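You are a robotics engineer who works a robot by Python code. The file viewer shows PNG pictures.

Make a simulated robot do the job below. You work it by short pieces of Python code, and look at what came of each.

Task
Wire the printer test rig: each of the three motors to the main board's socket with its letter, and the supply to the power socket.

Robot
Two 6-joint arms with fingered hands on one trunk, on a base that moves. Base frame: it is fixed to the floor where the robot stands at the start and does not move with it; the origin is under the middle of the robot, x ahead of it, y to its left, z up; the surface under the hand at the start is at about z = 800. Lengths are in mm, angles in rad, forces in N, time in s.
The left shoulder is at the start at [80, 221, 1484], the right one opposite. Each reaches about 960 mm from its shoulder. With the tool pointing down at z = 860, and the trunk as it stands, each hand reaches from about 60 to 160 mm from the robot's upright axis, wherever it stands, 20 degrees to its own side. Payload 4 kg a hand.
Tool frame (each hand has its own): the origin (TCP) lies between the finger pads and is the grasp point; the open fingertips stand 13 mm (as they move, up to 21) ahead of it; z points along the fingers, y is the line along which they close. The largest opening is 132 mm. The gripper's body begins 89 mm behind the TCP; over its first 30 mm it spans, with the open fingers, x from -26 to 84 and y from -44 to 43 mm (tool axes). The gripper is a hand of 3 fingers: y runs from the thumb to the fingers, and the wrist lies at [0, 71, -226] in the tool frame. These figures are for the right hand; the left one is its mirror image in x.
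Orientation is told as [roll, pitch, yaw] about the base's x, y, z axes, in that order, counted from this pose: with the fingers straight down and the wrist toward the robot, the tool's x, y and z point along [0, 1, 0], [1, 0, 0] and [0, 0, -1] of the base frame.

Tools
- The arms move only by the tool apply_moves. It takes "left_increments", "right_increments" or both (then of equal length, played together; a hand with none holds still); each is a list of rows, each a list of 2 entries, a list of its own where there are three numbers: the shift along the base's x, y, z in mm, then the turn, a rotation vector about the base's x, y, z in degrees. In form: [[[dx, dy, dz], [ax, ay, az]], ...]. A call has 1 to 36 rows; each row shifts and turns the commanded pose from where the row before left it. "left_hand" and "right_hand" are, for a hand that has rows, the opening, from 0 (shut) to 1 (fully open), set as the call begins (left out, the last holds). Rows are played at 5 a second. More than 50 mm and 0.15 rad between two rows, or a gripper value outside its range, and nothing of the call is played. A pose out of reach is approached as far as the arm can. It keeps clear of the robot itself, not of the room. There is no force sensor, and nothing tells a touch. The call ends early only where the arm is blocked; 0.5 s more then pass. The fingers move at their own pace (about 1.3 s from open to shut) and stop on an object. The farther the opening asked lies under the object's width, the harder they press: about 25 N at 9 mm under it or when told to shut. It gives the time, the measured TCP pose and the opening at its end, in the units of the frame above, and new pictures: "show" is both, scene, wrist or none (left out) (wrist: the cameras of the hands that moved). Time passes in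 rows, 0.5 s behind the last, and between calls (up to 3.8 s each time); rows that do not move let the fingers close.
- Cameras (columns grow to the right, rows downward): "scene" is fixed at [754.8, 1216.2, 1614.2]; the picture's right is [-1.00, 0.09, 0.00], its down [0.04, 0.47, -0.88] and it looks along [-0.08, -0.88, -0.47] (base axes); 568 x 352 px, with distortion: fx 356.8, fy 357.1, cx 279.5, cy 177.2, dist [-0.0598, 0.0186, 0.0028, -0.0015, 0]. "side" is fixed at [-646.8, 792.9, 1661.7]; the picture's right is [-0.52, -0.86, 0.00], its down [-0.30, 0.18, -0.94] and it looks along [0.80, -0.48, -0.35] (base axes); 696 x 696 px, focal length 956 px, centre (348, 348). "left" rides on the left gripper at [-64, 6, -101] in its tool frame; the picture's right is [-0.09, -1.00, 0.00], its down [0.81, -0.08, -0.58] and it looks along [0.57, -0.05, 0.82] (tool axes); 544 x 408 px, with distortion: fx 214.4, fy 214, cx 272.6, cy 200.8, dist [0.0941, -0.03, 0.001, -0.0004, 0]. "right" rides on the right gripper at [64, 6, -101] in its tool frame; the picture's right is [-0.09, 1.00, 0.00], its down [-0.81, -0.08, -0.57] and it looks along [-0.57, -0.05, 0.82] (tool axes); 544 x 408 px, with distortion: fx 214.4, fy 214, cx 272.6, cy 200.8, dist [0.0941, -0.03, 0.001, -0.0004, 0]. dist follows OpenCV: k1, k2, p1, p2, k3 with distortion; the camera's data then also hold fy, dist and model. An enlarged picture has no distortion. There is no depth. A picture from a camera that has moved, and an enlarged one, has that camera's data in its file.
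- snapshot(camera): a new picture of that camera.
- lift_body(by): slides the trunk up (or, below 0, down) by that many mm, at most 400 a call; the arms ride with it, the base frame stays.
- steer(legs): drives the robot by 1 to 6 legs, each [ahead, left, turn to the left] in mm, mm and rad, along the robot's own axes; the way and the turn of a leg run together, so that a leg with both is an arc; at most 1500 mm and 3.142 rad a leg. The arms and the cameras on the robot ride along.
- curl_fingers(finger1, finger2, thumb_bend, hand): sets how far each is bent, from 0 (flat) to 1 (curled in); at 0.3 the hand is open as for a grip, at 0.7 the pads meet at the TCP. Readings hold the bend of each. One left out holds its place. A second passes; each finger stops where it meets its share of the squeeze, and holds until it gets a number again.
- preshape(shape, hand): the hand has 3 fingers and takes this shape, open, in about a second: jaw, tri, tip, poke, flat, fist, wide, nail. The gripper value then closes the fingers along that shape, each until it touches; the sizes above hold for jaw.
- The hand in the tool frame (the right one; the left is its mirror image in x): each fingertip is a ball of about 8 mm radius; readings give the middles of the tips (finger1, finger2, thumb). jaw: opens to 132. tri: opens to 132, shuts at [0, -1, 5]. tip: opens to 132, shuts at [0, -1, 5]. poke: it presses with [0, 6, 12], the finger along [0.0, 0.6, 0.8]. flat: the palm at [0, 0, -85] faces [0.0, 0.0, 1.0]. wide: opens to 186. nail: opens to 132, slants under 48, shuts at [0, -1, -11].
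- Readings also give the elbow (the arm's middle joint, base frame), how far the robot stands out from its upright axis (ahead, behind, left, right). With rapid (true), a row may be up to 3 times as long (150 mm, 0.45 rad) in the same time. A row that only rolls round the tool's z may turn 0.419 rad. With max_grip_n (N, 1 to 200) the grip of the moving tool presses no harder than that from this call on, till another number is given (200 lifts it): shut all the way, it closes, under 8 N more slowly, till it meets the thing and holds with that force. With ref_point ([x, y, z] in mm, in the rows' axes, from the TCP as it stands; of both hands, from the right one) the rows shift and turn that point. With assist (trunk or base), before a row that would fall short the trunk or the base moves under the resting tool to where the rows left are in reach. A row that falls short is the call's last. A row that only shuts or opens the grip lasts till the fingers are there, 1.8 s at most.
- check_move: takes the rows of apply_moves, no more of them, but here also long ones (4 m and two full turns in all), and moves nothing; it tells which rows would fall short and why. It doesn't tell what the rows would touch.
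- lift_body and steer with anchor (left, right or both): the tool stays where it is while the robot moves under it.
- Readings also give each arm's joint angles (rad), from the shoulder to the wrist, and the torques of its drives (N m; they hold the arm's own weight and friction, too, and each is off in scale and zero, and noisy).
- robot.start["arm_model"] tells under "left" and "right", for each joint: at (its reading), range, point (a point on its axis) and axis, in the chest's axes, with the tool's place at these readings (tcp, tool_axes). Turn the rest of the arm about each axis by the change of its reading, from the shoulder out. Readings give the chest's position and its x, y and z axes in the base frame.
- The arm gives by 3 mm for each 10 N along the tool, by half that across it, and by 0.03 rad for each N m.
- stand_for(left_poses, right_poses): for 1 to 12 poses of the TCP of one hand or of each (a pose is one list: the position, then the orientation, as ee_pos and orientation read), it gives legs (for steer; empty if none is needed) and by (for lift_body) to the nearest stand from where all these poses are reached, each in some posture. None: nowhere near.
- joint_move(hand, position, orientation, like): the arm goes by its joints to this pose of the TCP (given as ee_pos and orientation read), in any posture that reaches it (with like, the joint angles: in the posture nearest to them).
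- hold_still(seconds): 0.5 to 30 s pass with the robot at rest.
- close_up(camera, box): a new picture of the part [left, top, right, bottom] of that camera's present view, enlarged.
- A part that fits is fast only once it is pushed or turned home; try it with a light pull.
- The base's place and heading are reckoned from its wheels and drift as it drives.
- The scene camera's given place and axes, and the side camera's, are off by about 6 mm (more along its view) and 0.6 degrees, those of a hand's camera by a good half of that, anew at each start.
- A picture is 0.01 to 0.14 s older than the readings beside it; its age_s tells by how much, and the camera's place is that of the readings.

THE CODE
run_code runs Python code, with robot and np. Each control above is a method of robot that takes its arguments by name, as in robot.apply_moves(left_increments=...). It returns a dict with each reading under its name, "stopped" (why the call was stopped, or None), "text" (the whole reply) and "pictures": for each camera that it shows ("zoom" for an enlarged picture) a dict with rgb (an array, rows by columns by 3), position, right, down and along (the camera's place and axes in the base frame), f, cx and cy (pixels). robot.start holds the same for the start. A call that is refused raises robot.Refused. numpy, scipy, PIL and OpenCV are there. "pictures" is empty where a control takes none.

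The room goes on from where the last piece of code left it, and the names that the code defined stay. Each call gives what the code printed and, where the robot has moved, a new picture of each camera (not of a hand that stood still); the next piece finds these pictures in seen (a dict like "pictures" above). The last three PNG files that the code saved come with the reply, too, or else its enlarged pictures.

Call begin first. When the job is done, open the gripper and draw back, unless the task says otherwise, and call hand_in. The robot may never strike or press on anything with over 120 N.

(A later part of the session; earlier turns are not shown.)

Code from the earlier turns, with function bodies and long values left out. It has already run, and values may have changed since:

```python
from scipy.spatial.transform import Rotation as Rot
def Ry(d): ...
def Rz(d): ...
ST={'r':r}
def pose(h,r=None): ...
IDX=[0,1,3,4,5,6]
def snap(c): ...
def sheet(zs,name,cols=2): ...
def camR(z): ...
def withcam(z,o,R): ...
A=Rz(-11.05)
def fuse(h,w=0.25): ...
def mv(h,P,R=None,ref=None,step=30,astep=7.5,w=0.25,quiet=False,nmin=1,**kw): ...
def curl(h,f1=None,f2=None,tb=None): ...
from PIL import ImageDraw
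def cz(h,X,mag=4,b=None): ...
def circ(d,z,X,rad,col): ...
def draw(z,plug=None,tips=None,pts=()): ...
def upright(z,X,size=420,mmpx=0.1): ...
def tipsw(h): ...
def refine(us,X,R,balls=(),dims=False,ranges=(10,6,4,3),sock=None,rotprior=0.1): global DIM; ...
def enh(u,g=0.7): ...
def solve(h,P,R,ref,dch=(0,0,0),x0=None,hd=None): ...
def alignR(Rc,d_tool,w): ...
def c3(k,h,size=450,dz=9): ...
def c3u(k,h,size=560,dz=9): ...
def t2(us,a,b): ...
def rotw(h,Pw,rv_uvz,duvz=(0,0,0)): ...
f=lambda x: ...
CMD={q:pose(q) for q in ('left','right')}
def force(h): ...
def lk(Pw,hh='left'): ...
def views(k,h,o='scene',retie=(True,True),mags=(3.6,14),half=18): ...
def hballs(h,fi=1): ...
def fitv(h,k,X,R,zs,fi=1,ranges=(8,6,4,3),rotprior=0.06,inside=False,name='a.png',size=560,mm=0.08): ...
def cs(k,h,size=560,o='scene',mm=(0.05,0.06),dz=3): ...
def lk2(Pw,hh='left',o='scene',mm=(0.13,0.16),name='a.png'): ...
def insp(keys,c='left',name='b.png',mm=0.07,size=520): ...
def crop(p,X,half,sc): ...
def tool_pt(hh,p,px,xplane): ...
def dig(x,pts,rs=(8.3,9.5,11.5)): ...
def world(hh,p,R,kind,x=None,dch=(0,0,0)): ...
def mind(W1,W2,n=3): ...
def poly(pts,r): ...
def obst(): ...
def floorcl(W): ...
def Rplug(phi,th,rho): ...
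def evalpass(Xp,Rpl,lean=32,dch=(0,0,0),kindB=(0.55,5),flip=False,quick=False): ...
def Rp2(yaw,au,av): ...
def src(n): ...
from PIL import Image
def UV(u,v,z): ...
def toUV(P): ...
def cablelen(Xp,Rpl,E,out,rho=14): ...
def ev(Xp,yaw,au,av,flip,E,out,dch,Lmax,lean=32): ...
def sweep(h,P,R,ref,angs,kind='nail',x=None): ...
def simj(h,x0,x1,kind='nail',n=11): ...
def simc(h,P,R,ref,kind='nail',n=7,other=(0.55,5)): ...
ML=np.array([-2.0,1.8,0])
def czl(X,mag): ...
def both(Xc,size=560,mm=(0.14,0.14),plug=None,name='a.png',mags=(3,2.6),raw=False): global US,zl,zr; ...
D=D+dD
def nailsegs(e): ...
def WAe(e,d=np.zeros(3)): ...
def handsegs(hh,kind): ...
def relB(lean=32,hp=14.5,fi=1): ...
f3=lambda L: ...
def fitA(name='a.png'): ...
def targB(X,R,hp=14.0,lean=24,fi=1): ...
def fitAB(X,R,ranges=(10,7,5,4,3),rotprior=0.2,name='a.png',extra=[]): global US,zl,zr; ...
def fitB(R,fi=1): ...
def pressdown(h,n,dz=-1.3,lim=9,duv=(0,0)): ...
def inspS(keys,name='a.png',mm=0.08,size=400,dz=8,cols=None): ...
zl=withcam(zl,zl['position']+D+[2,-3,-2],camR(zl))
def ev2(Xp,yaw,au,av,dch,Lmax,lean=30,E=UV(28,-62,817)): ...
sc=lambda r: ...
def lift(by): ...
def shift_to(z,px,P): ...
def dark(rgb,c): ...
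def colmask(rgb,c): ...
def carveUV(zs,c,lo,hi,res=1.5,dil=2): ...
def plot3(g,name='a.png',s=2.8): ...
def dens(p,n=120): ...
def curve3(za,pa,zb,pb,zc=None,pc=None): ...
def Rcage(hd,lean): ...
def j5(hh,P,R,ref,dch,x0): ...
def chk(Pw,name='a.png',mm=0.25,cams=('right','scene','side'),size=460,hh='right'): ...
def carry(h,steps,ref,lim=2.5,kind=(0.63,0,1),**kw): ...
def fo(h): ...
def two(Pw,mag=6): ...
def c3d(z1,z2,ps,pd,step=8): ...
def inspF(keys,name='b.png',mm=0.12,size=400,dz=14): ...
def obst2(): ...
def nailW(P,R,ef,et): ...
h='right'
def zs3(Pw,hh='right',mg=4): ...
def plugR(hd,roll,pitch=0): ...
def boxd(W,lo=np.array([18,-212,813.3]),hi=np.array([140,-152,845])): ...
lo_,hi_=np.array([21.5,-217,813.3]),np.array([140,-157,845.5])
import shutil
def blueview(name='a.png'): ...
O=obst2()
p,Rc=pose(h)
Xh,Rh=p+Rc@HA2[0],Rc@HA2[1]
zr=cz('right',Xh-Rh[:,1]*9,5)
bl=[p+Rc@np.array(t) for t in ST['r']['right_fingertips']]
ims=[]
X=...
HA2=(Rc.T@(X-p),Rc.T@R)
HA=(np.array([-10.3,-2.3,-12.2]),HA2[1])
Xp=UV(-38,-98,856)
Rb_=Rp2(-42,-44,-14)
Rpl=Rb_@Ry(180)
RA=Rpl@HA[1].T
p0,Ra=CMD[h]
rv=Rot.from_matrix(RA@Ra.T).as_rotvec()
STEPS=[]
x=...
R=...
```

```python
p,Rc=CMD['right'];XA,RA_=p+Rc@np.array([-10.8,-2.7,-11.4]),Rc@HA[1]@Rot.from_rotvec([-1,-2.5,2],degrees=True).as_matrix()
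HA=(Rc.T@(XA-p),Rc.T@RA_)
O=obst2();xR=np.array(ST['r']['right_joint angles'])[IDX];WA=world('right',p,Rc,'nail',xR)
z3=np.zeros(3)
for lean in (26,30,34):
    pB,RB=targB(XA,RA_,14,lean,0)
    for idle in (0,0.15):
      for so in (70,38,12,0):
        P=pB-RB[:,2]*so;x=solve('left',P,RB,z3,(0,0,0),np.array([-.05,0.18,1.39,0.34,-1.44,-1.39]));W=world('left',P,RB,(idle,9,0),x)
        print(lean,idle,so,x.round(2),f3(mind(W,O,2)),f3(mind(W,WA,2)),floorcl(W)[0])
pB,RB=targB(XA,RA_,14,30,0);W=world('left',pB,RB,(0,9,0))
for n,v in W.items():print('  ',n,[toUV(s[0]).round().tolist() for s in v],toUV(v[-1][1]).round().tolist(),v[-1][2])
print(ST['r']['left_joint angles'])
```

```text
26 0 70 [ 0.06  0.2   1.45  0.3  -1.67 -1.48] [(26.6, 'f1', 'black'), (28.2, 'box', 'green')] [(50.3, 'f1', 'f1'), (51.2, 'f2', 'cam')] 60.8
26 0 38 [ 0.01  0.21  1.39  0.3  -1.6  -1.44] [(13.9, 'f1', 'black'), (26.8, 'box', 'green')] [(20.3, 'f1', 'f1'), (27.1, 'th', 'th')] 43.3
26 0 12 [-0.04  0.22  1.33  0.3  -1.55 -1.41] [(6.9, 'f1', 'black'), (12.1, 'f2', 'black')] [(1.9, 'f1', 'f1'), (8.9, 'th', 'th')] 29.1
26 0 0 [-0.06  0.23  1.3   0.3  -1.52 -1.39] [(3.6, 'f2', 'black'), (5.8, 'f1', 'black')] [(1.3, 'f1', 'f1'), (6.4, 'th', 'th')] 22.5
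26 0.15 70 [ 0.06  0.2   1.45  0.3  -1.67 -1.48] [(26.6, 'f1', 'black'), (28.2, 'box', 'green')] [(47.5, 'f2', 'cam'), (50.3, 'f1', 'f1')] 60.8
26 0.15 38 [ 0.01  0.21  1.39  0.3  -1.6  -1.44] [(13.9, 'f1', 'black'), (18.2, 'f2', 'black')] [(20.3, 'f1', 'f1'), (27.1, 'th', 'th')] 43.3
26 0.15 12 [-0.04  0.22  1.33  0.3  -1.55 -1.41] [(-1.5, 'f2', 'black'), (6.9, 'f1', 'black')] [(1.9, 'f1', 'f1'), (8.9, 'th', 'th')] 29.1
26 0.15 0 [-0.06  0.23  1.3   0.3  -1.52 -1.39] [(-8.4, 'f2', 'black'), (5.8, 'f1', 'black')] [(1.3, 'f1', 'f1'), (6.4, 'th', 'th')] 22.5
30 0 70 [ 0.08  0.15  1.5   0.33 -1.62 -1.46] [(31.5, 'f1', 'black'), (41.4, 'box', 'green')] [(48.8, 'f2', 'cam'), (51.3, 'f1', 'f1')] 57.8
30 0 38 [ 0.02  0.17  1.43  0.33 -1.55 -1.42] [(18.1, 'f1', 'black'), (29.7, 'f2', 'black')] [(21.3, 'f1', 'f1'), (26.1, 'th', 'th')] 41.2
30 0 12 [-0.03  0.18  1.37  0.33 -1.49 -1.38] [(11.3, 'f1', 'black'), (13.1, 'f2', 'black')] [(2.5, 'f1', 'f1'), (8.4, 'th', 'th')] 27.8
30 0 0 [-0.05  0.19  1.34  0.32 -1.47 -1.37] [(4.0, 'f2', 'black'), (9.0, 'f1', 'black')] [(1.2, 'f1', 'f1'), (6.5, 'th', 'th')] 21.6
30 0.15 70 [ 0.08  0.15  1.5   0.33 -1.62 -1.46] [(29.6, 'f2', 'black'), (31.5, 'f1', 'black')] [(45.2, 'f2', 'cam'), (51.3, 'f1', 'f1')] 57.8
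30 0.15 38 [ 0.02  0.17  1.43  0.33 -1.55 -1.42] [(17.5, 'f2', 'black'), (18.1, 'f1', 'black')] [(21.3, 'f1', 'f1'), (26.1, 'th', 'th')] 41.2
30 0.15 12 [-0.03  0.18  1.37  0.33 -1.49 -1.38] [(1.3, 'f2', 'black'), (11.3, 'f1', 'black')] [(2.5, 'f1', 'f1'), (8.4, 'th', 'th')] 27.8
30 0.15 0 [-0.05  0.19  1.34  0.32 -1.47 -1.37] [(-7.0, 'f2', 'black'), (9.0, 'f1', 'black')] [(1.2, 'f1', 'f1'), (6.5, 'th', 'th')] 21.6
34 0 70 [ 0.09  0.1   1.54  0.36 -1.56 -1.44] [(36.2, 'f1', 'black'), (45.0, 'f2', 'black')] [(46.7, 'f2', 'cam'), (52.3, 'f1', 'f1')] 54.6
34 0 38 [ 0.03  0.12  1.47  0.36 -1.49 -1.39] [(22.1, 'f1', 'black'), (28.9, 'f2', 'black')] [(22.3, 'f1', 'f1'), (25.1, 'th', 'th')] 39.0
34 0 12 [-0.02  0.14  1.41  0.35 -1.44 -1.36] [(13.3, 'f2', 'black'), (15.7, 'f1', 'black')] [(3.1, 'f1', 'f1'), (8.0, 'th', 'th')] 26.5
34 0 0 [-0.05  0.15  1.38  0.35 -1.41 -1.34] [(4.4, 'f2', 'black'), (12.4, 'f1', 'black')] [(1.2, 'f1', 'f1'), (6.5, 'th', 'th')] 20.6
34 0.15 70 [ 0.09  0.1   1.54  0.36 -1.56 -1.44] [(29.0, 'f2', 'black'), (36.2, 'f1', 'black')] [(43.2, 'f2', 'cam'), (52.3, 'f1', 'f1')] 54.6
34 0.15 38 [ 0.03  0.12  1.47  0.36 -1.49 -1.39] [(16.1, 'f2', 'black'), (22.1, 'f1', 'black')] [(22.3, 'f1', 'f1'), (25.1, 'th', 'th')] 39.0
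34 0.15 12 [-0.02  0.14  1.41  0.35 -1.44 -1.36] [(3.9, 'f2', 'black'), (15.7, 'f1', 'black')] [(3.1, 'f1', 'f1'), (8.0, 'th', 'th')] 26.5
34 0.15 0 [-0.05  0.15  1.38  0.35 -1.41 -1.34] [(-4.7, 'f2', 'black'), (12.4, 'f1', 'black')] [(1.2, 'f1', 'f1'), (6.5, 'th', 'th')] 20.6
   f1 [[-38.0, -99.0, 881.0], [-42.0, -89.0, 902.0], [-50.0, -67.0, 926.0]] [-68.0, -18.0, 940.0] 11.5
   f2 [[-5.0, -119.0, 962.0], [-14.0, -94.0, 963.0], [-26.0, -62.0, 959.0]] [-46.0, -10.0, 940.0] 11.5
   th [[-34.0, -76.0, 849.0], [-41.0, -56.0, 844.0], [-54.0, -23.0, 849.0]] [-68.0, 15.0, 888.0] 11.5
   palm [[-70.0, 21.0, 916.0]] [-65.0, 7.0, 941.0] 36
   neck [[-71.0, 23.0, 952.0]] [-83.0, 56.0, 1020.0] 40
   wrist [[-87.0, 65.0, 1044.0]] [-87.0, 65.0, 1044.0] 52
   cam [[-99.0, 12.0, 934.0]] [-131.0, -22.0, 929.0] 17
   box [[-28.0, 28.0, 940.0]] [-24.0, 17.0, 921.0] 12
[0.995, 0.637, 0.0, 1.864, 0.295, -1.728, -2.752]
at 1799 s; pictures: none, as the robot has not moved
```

```python
curl('left',0.635,0.0,0.645);robot.hold_still(seconds=1.0);ST['r']=robot.hold_still(seconds=0.5);print(ST['r']['left_fingertips'],ST['r']['left_bend'])
pB,RB=targB(XA,RA_,14,30,0);kB=(0,9,0)
P1=pB-RB[:,2]*130+A@[-40,0,20];P2=pB-RB[:,2]*70
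if simc('left',P1,RB,z3,kind=kB,n=7,other='nail'):
    mv('left',P1,RB,ref=z3,step=35,astep=6)
    if simc('left',P2,RB,z3,kind=kB,n=3,other='nail'): mv('left',P2+D,RB,ref=z3,step=12)
both(XA-RA_[:,1]*9,plug=(XA,RA_),mm=(0.22,0.22),mags=(2.2,1.6))
```

```text
left tips [[-12.7, 20.0, 5.0], [12.5, 84.5, -3.0], [-0.2, -19.4, 3.5]] [0.63, 0.2, 0.64]
[[-12.7, 20.0, 5.0], [11.1, 102.9, -13.7], [-0.2, -19.4, 3.5]] [0.63, 0.0, 0.64]
0.17 [ 0.87  0.52  1.94  0.19 -1.84 -2.6 ] rig 346.3 ('f2', 'red') other 325.2 ('upper', 'upper') floor 359.1 th
0.33 [ 0.76  0.4   1.99  0.13 -1.93 -2.42] rig 283.4 ('f1', 'red') other 325.2 ('upper', 'upper') floor 312.0 th
0.5 [ 0.63  0.29  2.    0.11 -1.98 -2.22] rig 210.5 ('th', 'red') other 325.2 ('upper', 'upper') floor 265.2 th
0.67 [ 0.51  0.19  1.97  0.15 -1.98 -2.  ] rig 155.4 ('th', 'red') other 249.4 ('f2', 'cam') floor 205.5 th
0.83 [ 0.37  0.11  1.89  0.23 -1.93 -1.77] rig 131.2 ('th', 'green') other 172.9 ('f2', 'cam') floor 157.1 th
1.0 [ 0.24  0.06  1.76  0.34 -1.83 -1.55] rig 103.3 ('f2', 'green') other 97.6 ('f2', 'cam') floor 108.8 th
left pinch [664.76 191.36 951.84] read-cmd [-0.5  -1.26  1.78] q [0.236, 0.049, 0.0, 1.792, 0.342, -1.843, -1.539]
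0.5 [ 0.16  0.1   1.64  0.34 -1.73 -1.5 ] rig 63.2 ('f1', 'black') other 65.4 ('f2', 'cam') floor 83.5 th
1.0 [ 0.08  0.15  1.5   0.33 -1.62 -1.46] rig 31.5 ('f1', 'black') other 48.8 ('f2', 'cam') floor 57.8 th
left pinch [714.46 135.06 897.04] read-cmd [ 1.89 -0.33  0.57] q [0.086, 0.148, 0.0, 1.504, 0.33, -1.618, -1.461]
at 1809 s; pictures: scene, left, side, a.png
```

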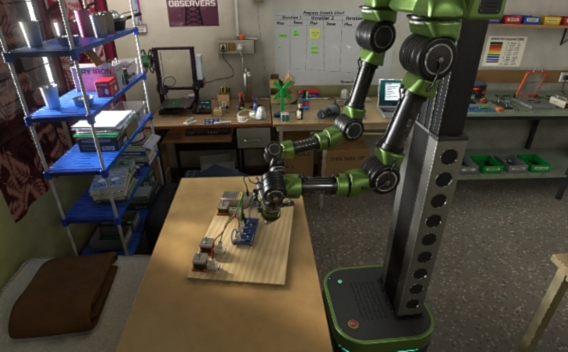

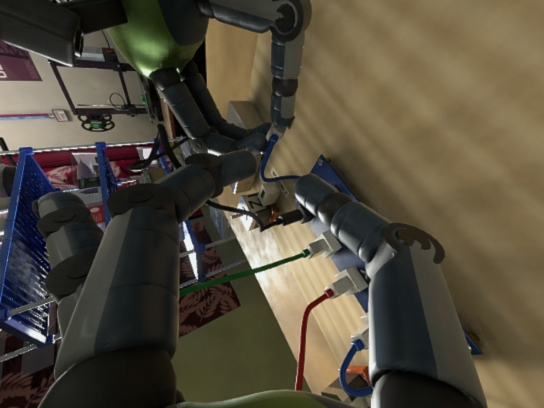

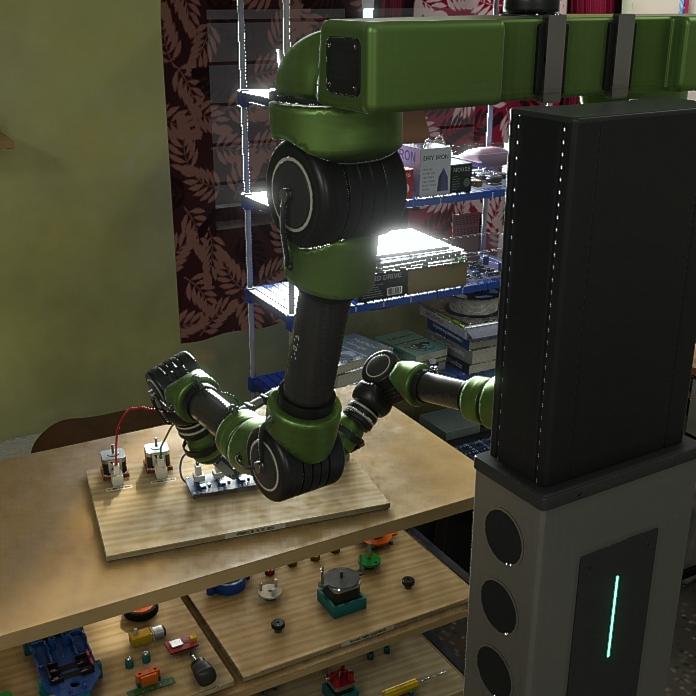

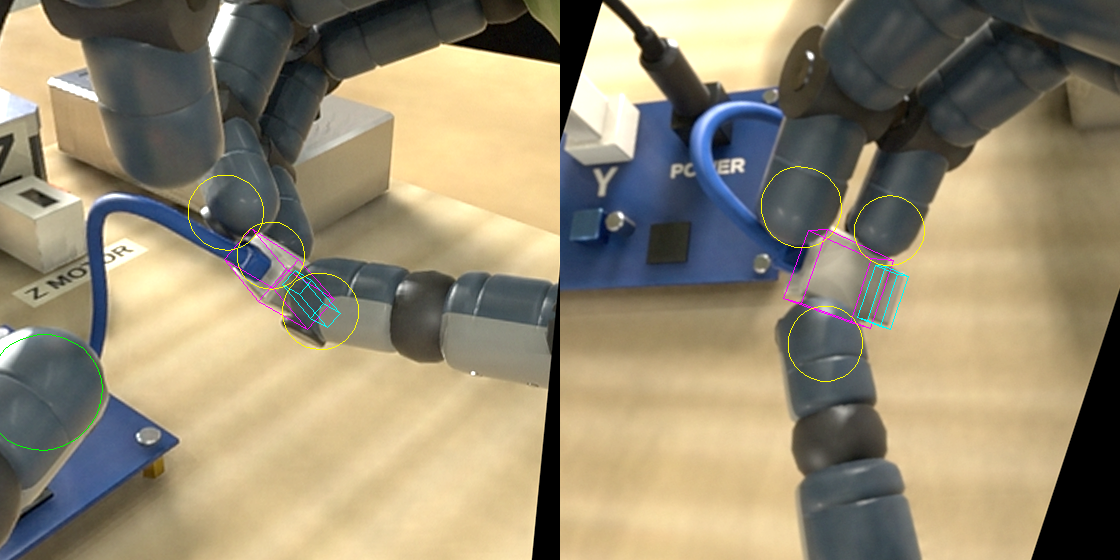

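```python
def both(Xc,size=560,mm=(0.14,0.14),plug=None,name='a.png',mags=(3,2.6),raw=False,fi=0):
    global zl,zr,US
    TA,TB=tipsw('right'),tipsw('left');zl=czl(Xc,mags[0]);zr=cz('right',Xc,mags[1]);ims=[];US=[];raws=[]
    for z,m in zip((zl,zr),mm):
        u=upright(z,Xc,size,m);US.append(u);u2=dict(u);e=enh(u,0.8);u2['rgb']=e;raws.append(u2['rgb'])
        im=Image.fromarray(draw(u2,plug) if plug else u2['rgb']);d=ImageDraw.Draw(im)
        for t in TA: circ(d,u,t,8,(255,255,0))
        for t in (TB[fi],TB[2]): circ(d,u,t-D,8,(0,255,0))
        ims.append(np.array(im))
    sheet((raws if raw else [])+ims,name,2)
mv('left',pB-RB[:,2]*38+D,RB,ref=z3,step=8)
for _ in range(2):
    ST['r']=robot.hold_still(seconds=0.5);fuse('left');fuse('right')
print(D,ML)
both(XA-RA_[:,1]*16,plug=(XA,RA_),mm=(0.14,0.2),mags=(3,1.8),raw=True)
```

```text
left pinch [718.72 108.07 880.54] read-cmd [ 1.01 -0.21  0.71] q [0.026, 0.161, 0.0, 1.442, 0.328, -1.552, -1.422]
[ 1.45  1.88 -3.46] [-2.   1.8  0. ]
at 1811 s; pictures: scene, left, side, a.png
```

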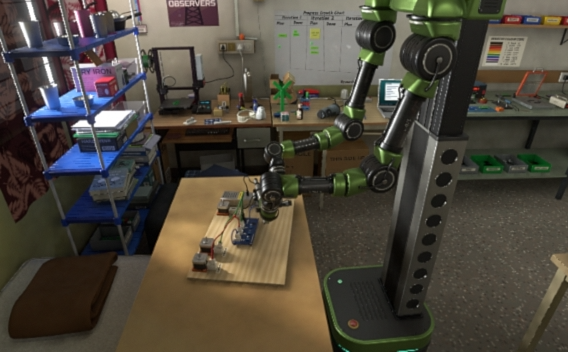

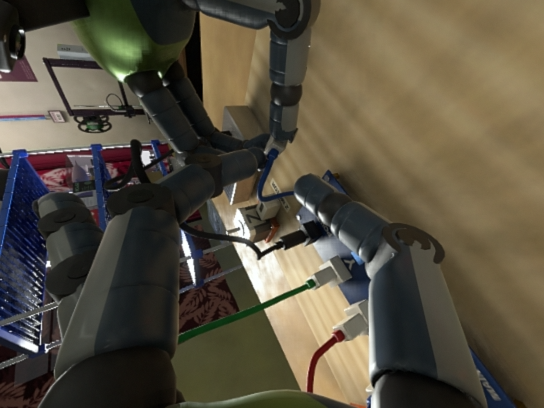

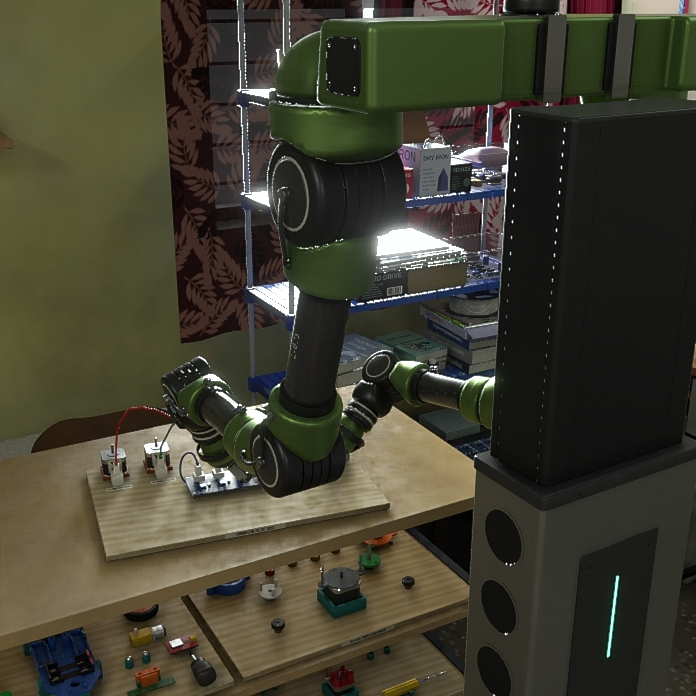

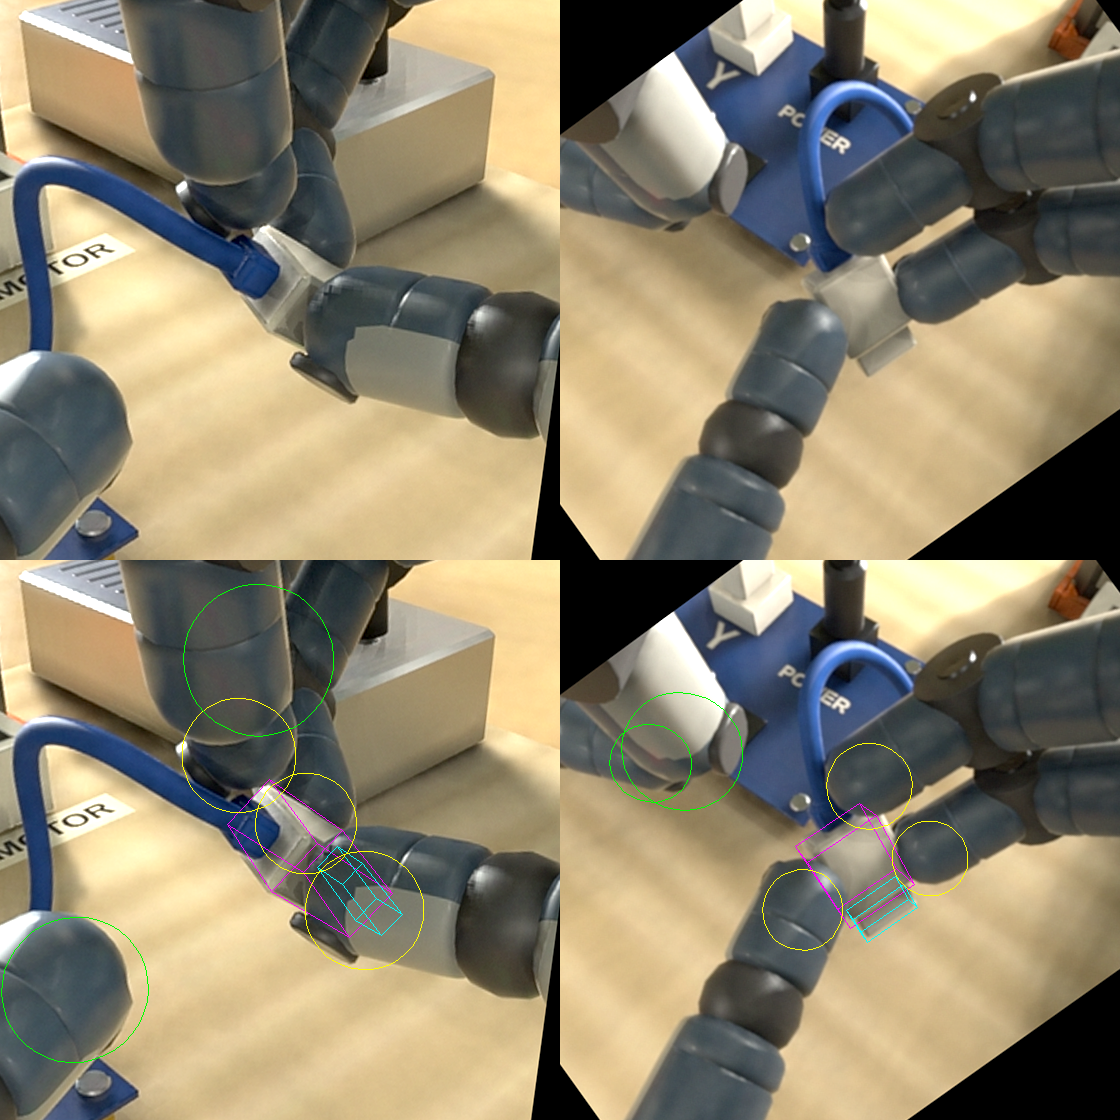

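```python
for hh in ('left','right'):
    print(hh,pose(hh)[0]-CMD[hh][0],Rot.from_matrix(pose(hh)[1]@CMD[hh][1].T).as_rotvec(degrees=True),ST['r'][hh+'_fingertips'])
def tipsr(hh):
    p,R=pose(hh);return [p+R@np.array(t) for t in ST['r'][hh+'_fingertips']]
b=snap('left');TB=tipsr('left');ims=[]
for i in (0,2):
    z=cz('left',TB[i],4,b);z=withcam(z,z['position']+camR(b)@ML,camR(z));u=upright(z,TB[i],460,0.07);im=Image.fromarray(enh(u,0.8));circ(ImageDraw.Draw(im),u,TB[i],8,(0,255,0));ims.append(np.array(im))
    print(i,'right',A.T@u['right'],'down',A.T@u['down'])
z=cz('right',TB[0]-D,3);u=upright(z,TB[0]-D,460,0.1);im=Image.fromarray(enh(u,0.8));d=ImageDraw.Draw(im)
for i in (0,2):circ(d,u,TB[i]-D,8,(0,255,0))
ims.append(np.array(im));print('right',A.T@u['right'],'down',A.T@u['down'])
sheet(ims,'a.png',3)
```

```text
left [ 0.41 -0.03  0.24] [-0.09  0.   -0.02] [[-12.7, 20.0, 5.0], [11.1, 102.9, -13.7], [-0.2, -19.4, 3.5]]
right [-0.6  -0.35 -0.03] [ 0.03 -0.03 -0.06] [[11.5, 11.4, -11.0], [-12.5, 11.9, -10.5], [0.5, -14.3, -12.5]]
0 right [-0.69 -0.73  0.  ] down [-0.27  0.25 -0.93]
2 right [-0.52 -0.86  0.  ] down [-0.53  0.32 -0.79]
right [ 0.9  -0.44  0.  ] down [-0.36 -0.73 -0.58]
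at 1811 s; pictures: a.png
```

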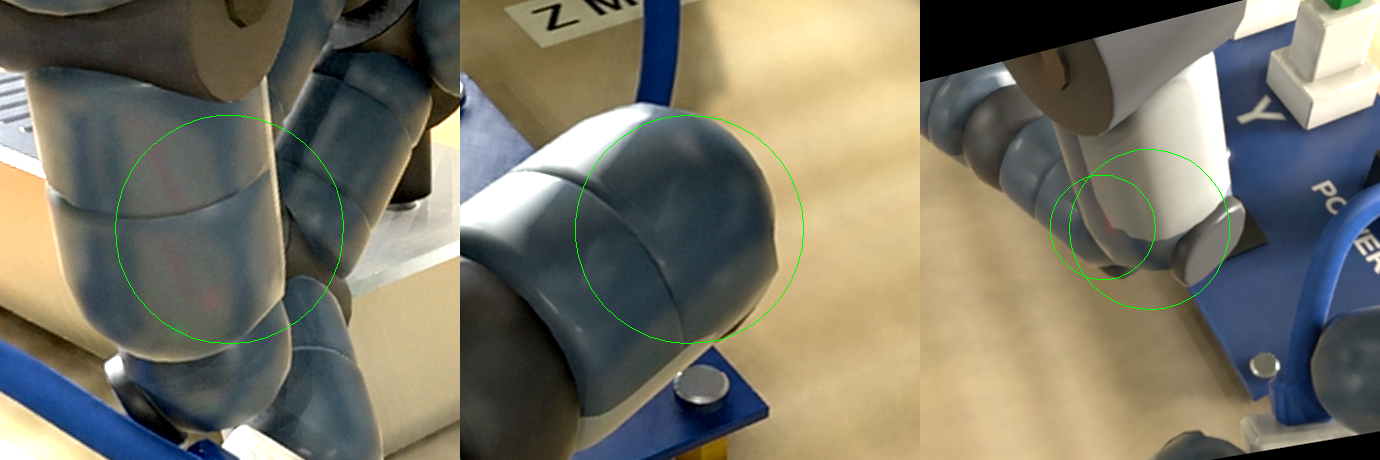

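```python
for hh in ('left','right'): CMD[hh]=pose(hh)
X1,R1=fitAB(XA,RA_,ranges=(10,7,5,4,3))
print(toUV(X1),Rot.from_matrix(RA_.T@R1).as_rotvec(degrees=True))
```

```text
edges [52, 72] median res px 0.43 
in A [ -9.77  -1.46 -10.22] [-0.34 -0.56 -0.76]
[-37.76 -97.17 855.4 ] [-0.28 -0.47 -0.68]
at 1811 s; pictures: a.png
```

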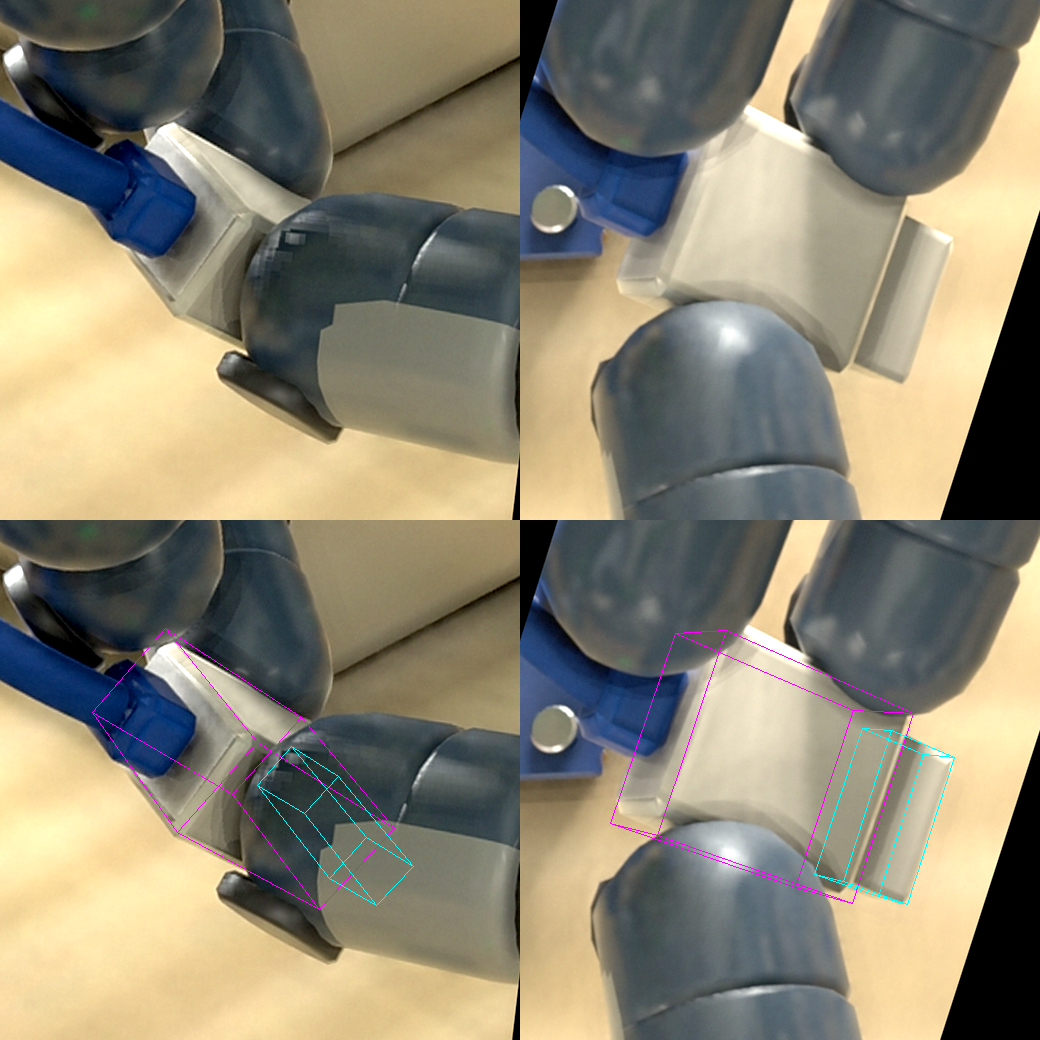

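```python
pB,RB=targB(X1,R1,14,30,0)
dD=-RB@np.array([1.85,-0.55,-1.2]);D=D+dD;ML=ML+camR(snap('left')).T@dD;print(D,ML)
mv('left',pB-RB[:,2]*24+D,RB,ref=z3,step=5,quiet=True)
mv('left',pB-RB[:,2]*12+D,RB,ref=z3,step=4)
for _ in range(2):
    ST['r']=robot.hold_still(seconds=0.5);fuse('left');fuse('right')
both(X1-R1[:,1]*14,plug=(X1,R1),mm=(0.11,0.12),mags=(3.2,2.8),raw=True)
```

```text
[-0.14  0.26 -3.6 ] [-2.4  -0.44 -0.08]
left pinch [720.92  85.13 866.91] read-cmd [-0.01  0.22 -0.32] q [-0.026, 0.161, 0.0, 1.401, 0.325, -1.491, -1.367]
at 1815 s; pictures: scene, left, side, a.png
```

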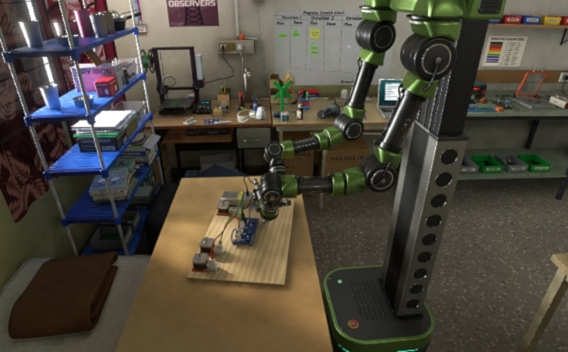

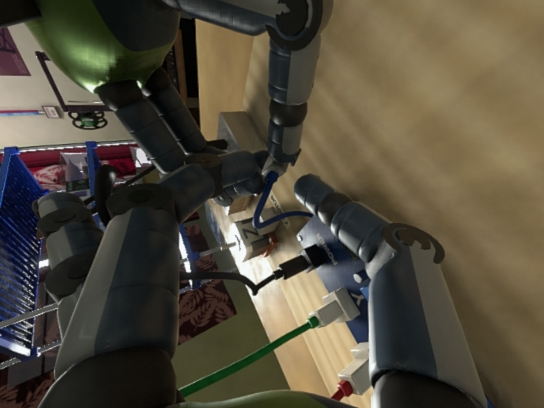

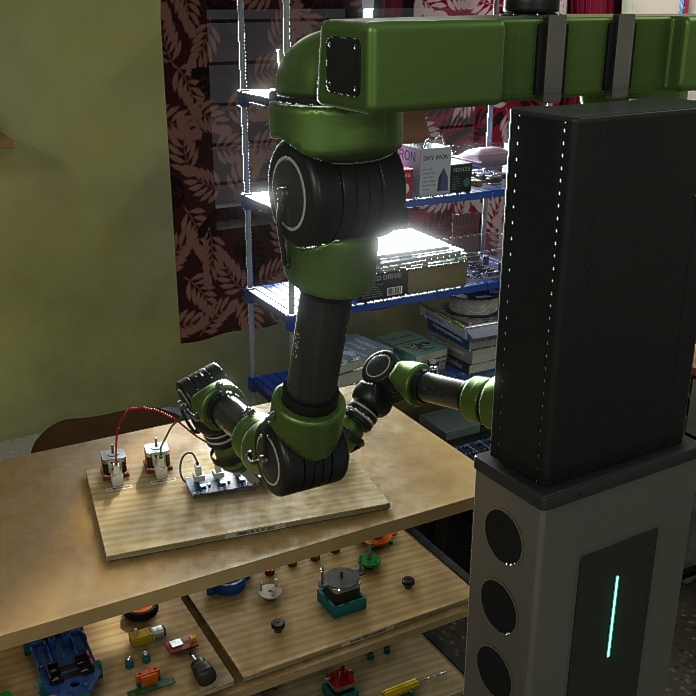

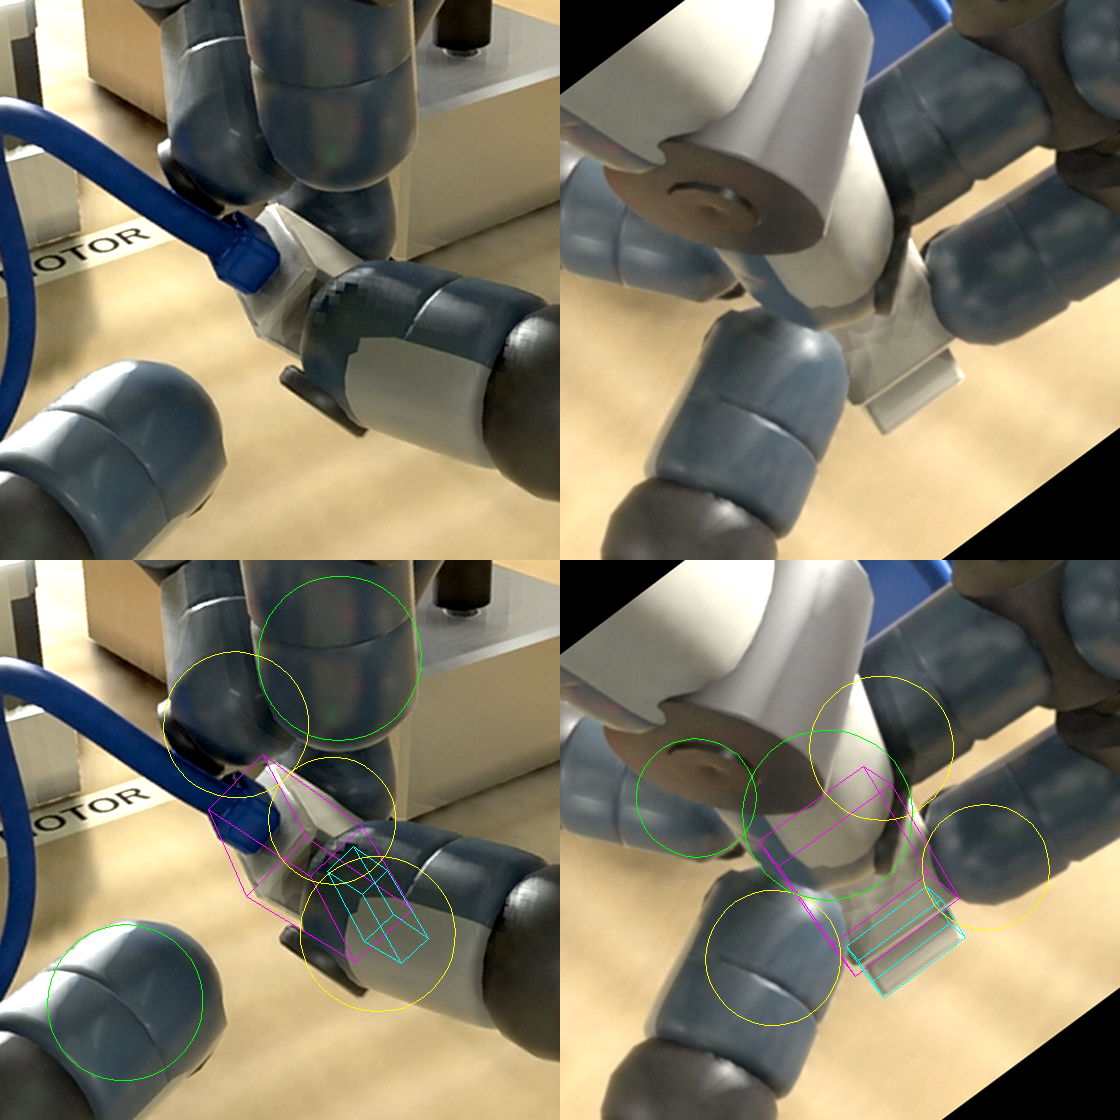

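```python
mv('left',pB+D,RB,ref=z3,step=3)
curl('left',0.66,None,0.668)
for _ in range(2):
    ST['r']=robot.hold_still(seconds=0.5);fuse('left');fuse('right')
print([R1.T@(t-D-X1) for t in tipsw('left')],pose('left')[0]-CMD['left'][0])
both(X1-R1[:,1]*14,plug=(X1,R1),mm=(0.09,0.12),mags=(3.6,2.8),raw=True)
```

```text
left pinch [722.76  74.99 860.86] read-cmd [0.08 0.27 0.02] q [-0.051, 0.169, 0.0, 1.37, 0.323, -1.463, -1.351]
left tips [[-11.9, 15.2, 6.3], [11.1, 102.9, -13.7], [0.0, -15.9, 4.2]] [0.65, 0.0, 0.65]
[array([  3.26, -14.  , -15.85]), array([ 49.22, -65.6 , -77.87]), array([ -2.7 , -11.95,  16.92])] [-0.02 -0.05  0.07]
at 1818 s; pictures: scene, left, side, a.png
```

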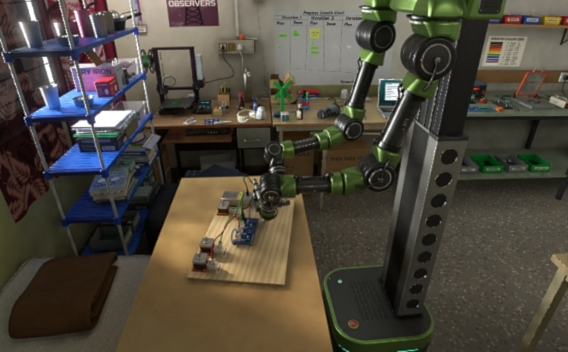

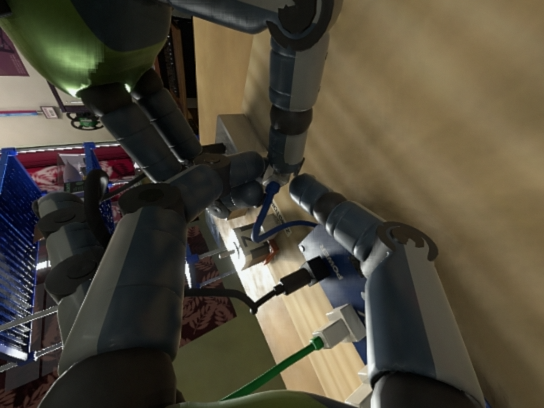

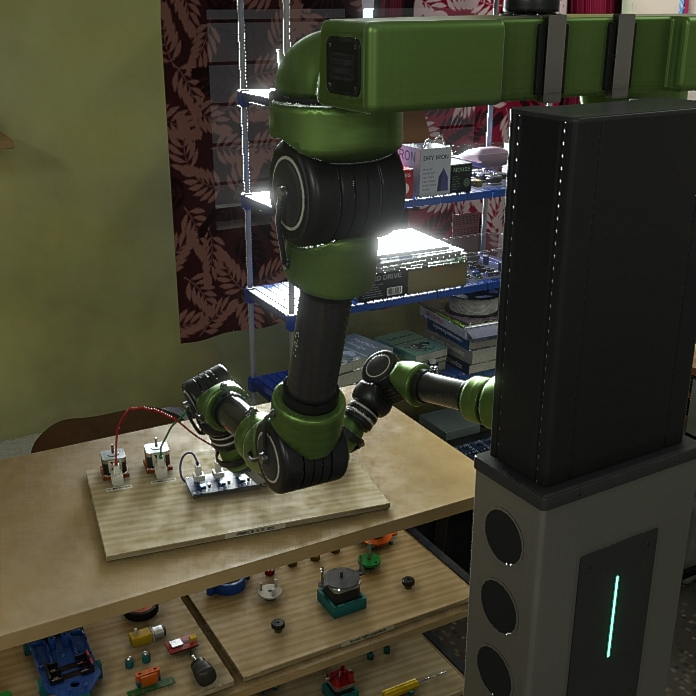

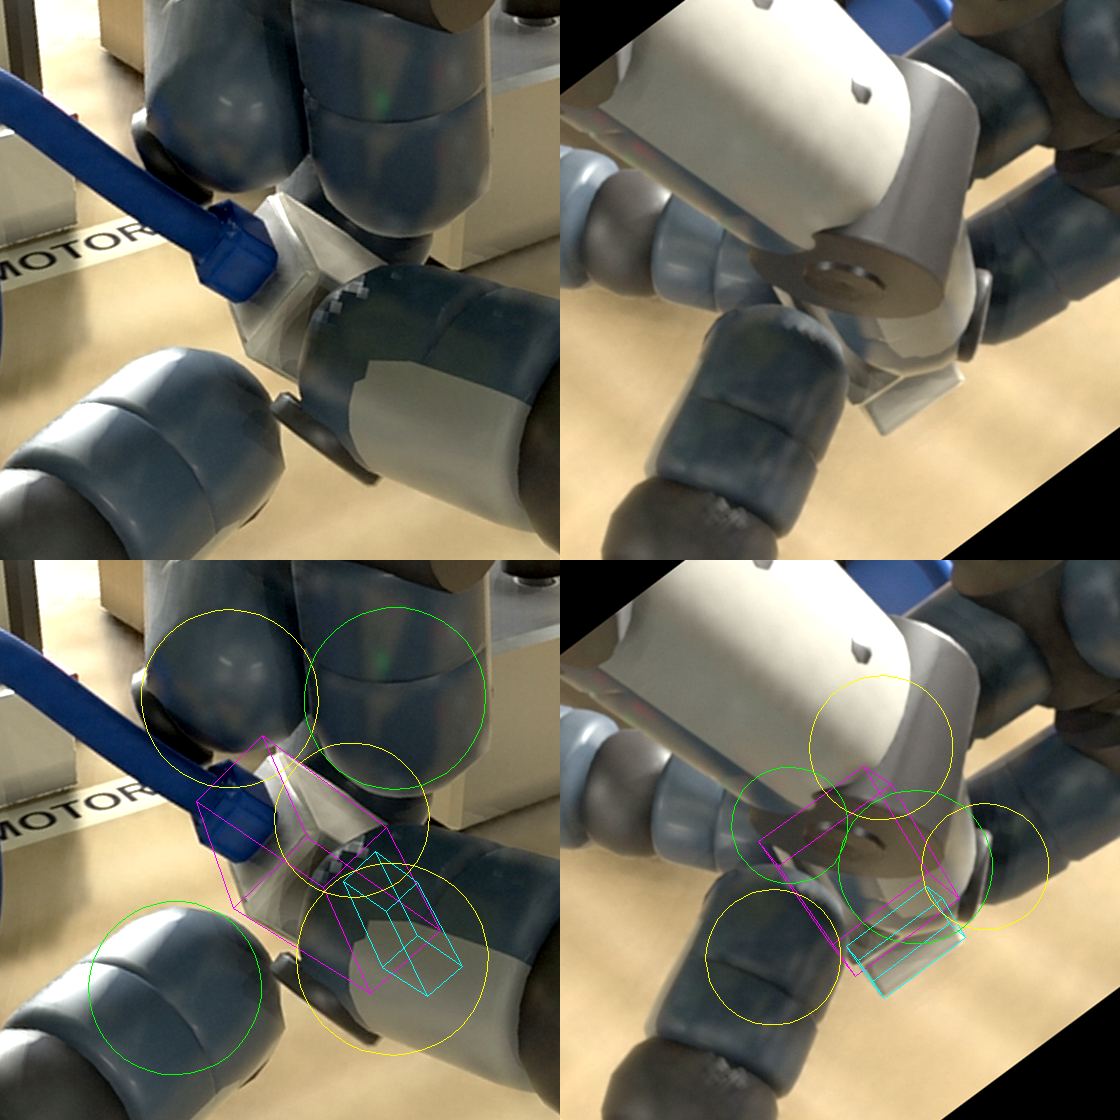

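```python
pB=pB-R1[:,1]*0.8
mv('left',pB+D,RB,ref=z3,step=3,quiet=True)
curl('left',0.675,None,0.682)
for _ in range(2):
    ST['r']=robot.hold_still(seconds=0.5);fuse('left');fuse('right')
print([R1.T@(t-D-X1) for t in tipsw('left')],pose('left')[0]-CMD['left'][0])
both(X1-R1[:,1]*14,plug=(X1,R1),mm=(0.08,0.11),mags=(4,3),raw=True)
```

```text
left tips [[-12.1, 14.1, 6.1], [11.1, 102.9, -13.7], [0.2, -11.2, 3.8]] [0.66, 0.0, 0.68]
[array([  2.3 , -14.24, -15.16]), array([ 49.09, -65.84, -78.12]), array([ -0.81, -14.16,  12.89])] [-0.18 -0.14 -0.02]
at 1820 s; pictures: scene, left, side, a.png
```

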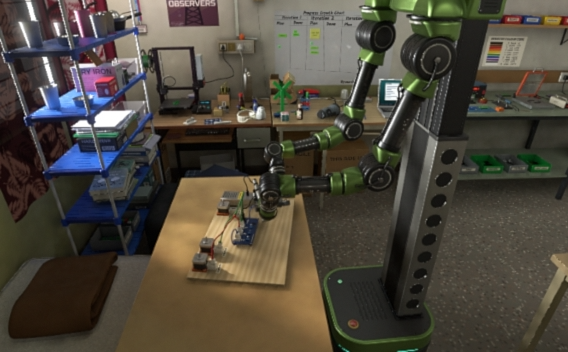

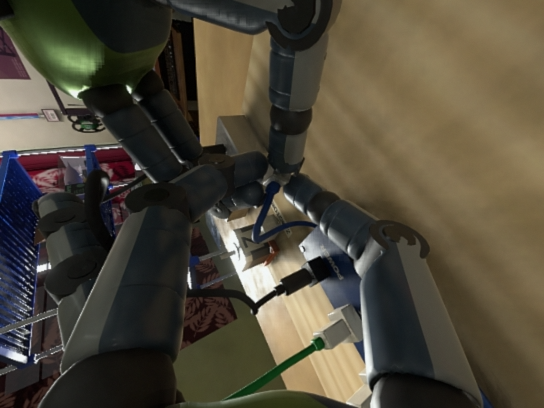

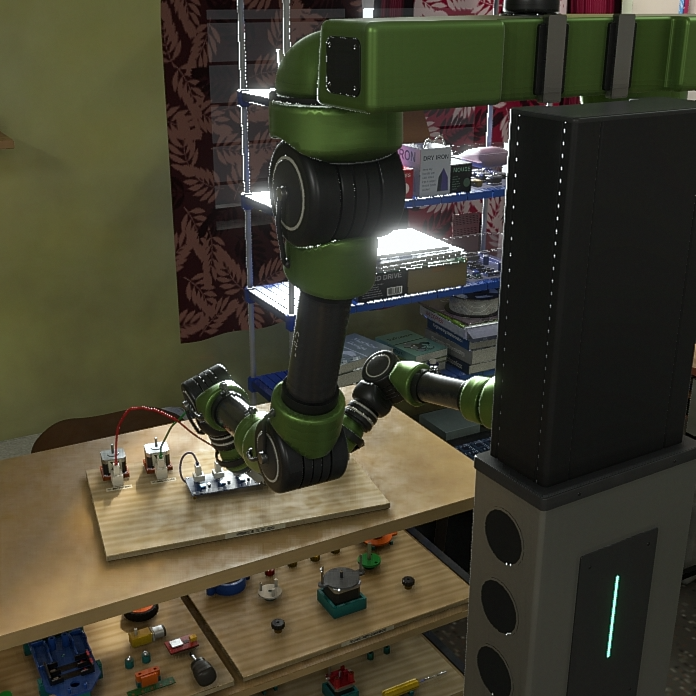

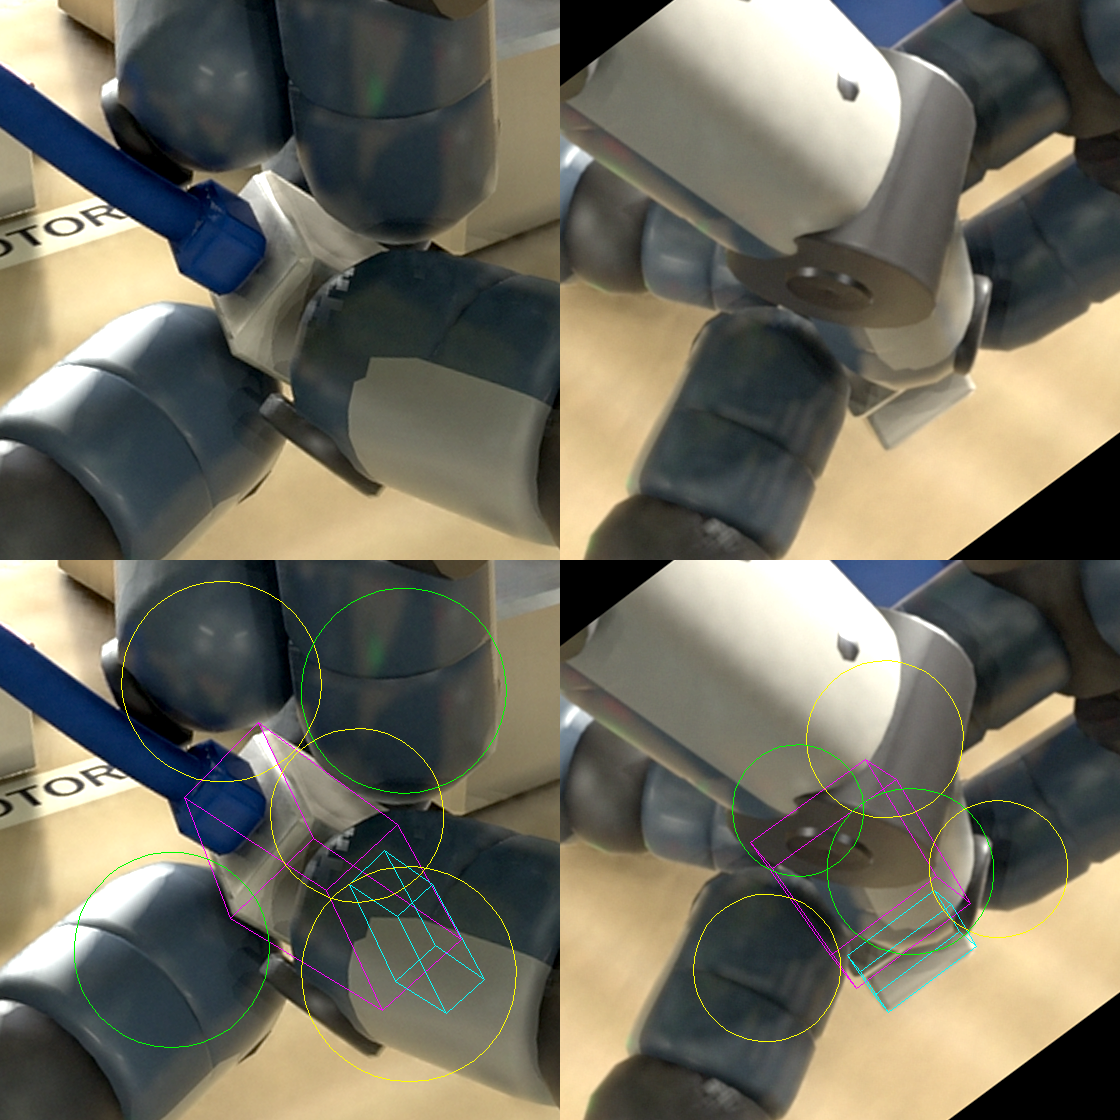

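```python
curl('left',0.745,None,0.716)
for _ in range(2):
    ST['r']=robot.hold_still(seconds=0.5);fuse('left');fuse('right')
print([R1.T@(t-D-X1) for t in tipsw('left')],ST['r']['left_fingertips'],ST['r']['left_bend'],ST['r']['right_fingertips'])
both(X1-R1[:,1]*14,plug=(X1,R1),mm=(0.08,0.11),mags=(4,3),raw=True)
```

```text
left tips [[-12.6, 10.0, 5.4], [11.1, 102.9, -13.7], [0.1, -8.9, 3.1]] [0.69, 0.0, 0.73]
[array([ -0.26, -13.17, -11.81]), array([ 49.11, -65.46, -78.03]), array([ -0.24, -15.05,  11.  ])] [[-12.6, 10.0, 5.4], [11.1, 102.9, -13.7], [0.1, -8.9, 3.1]] [0.69, 0.0, 0.69] [[11.5, 11.4, -11.0], [-12.5, 11.9, -10.5], [0.4, -15.0, -12.2]]
at 1822 s; pictures: scene, left, side, a.png
```

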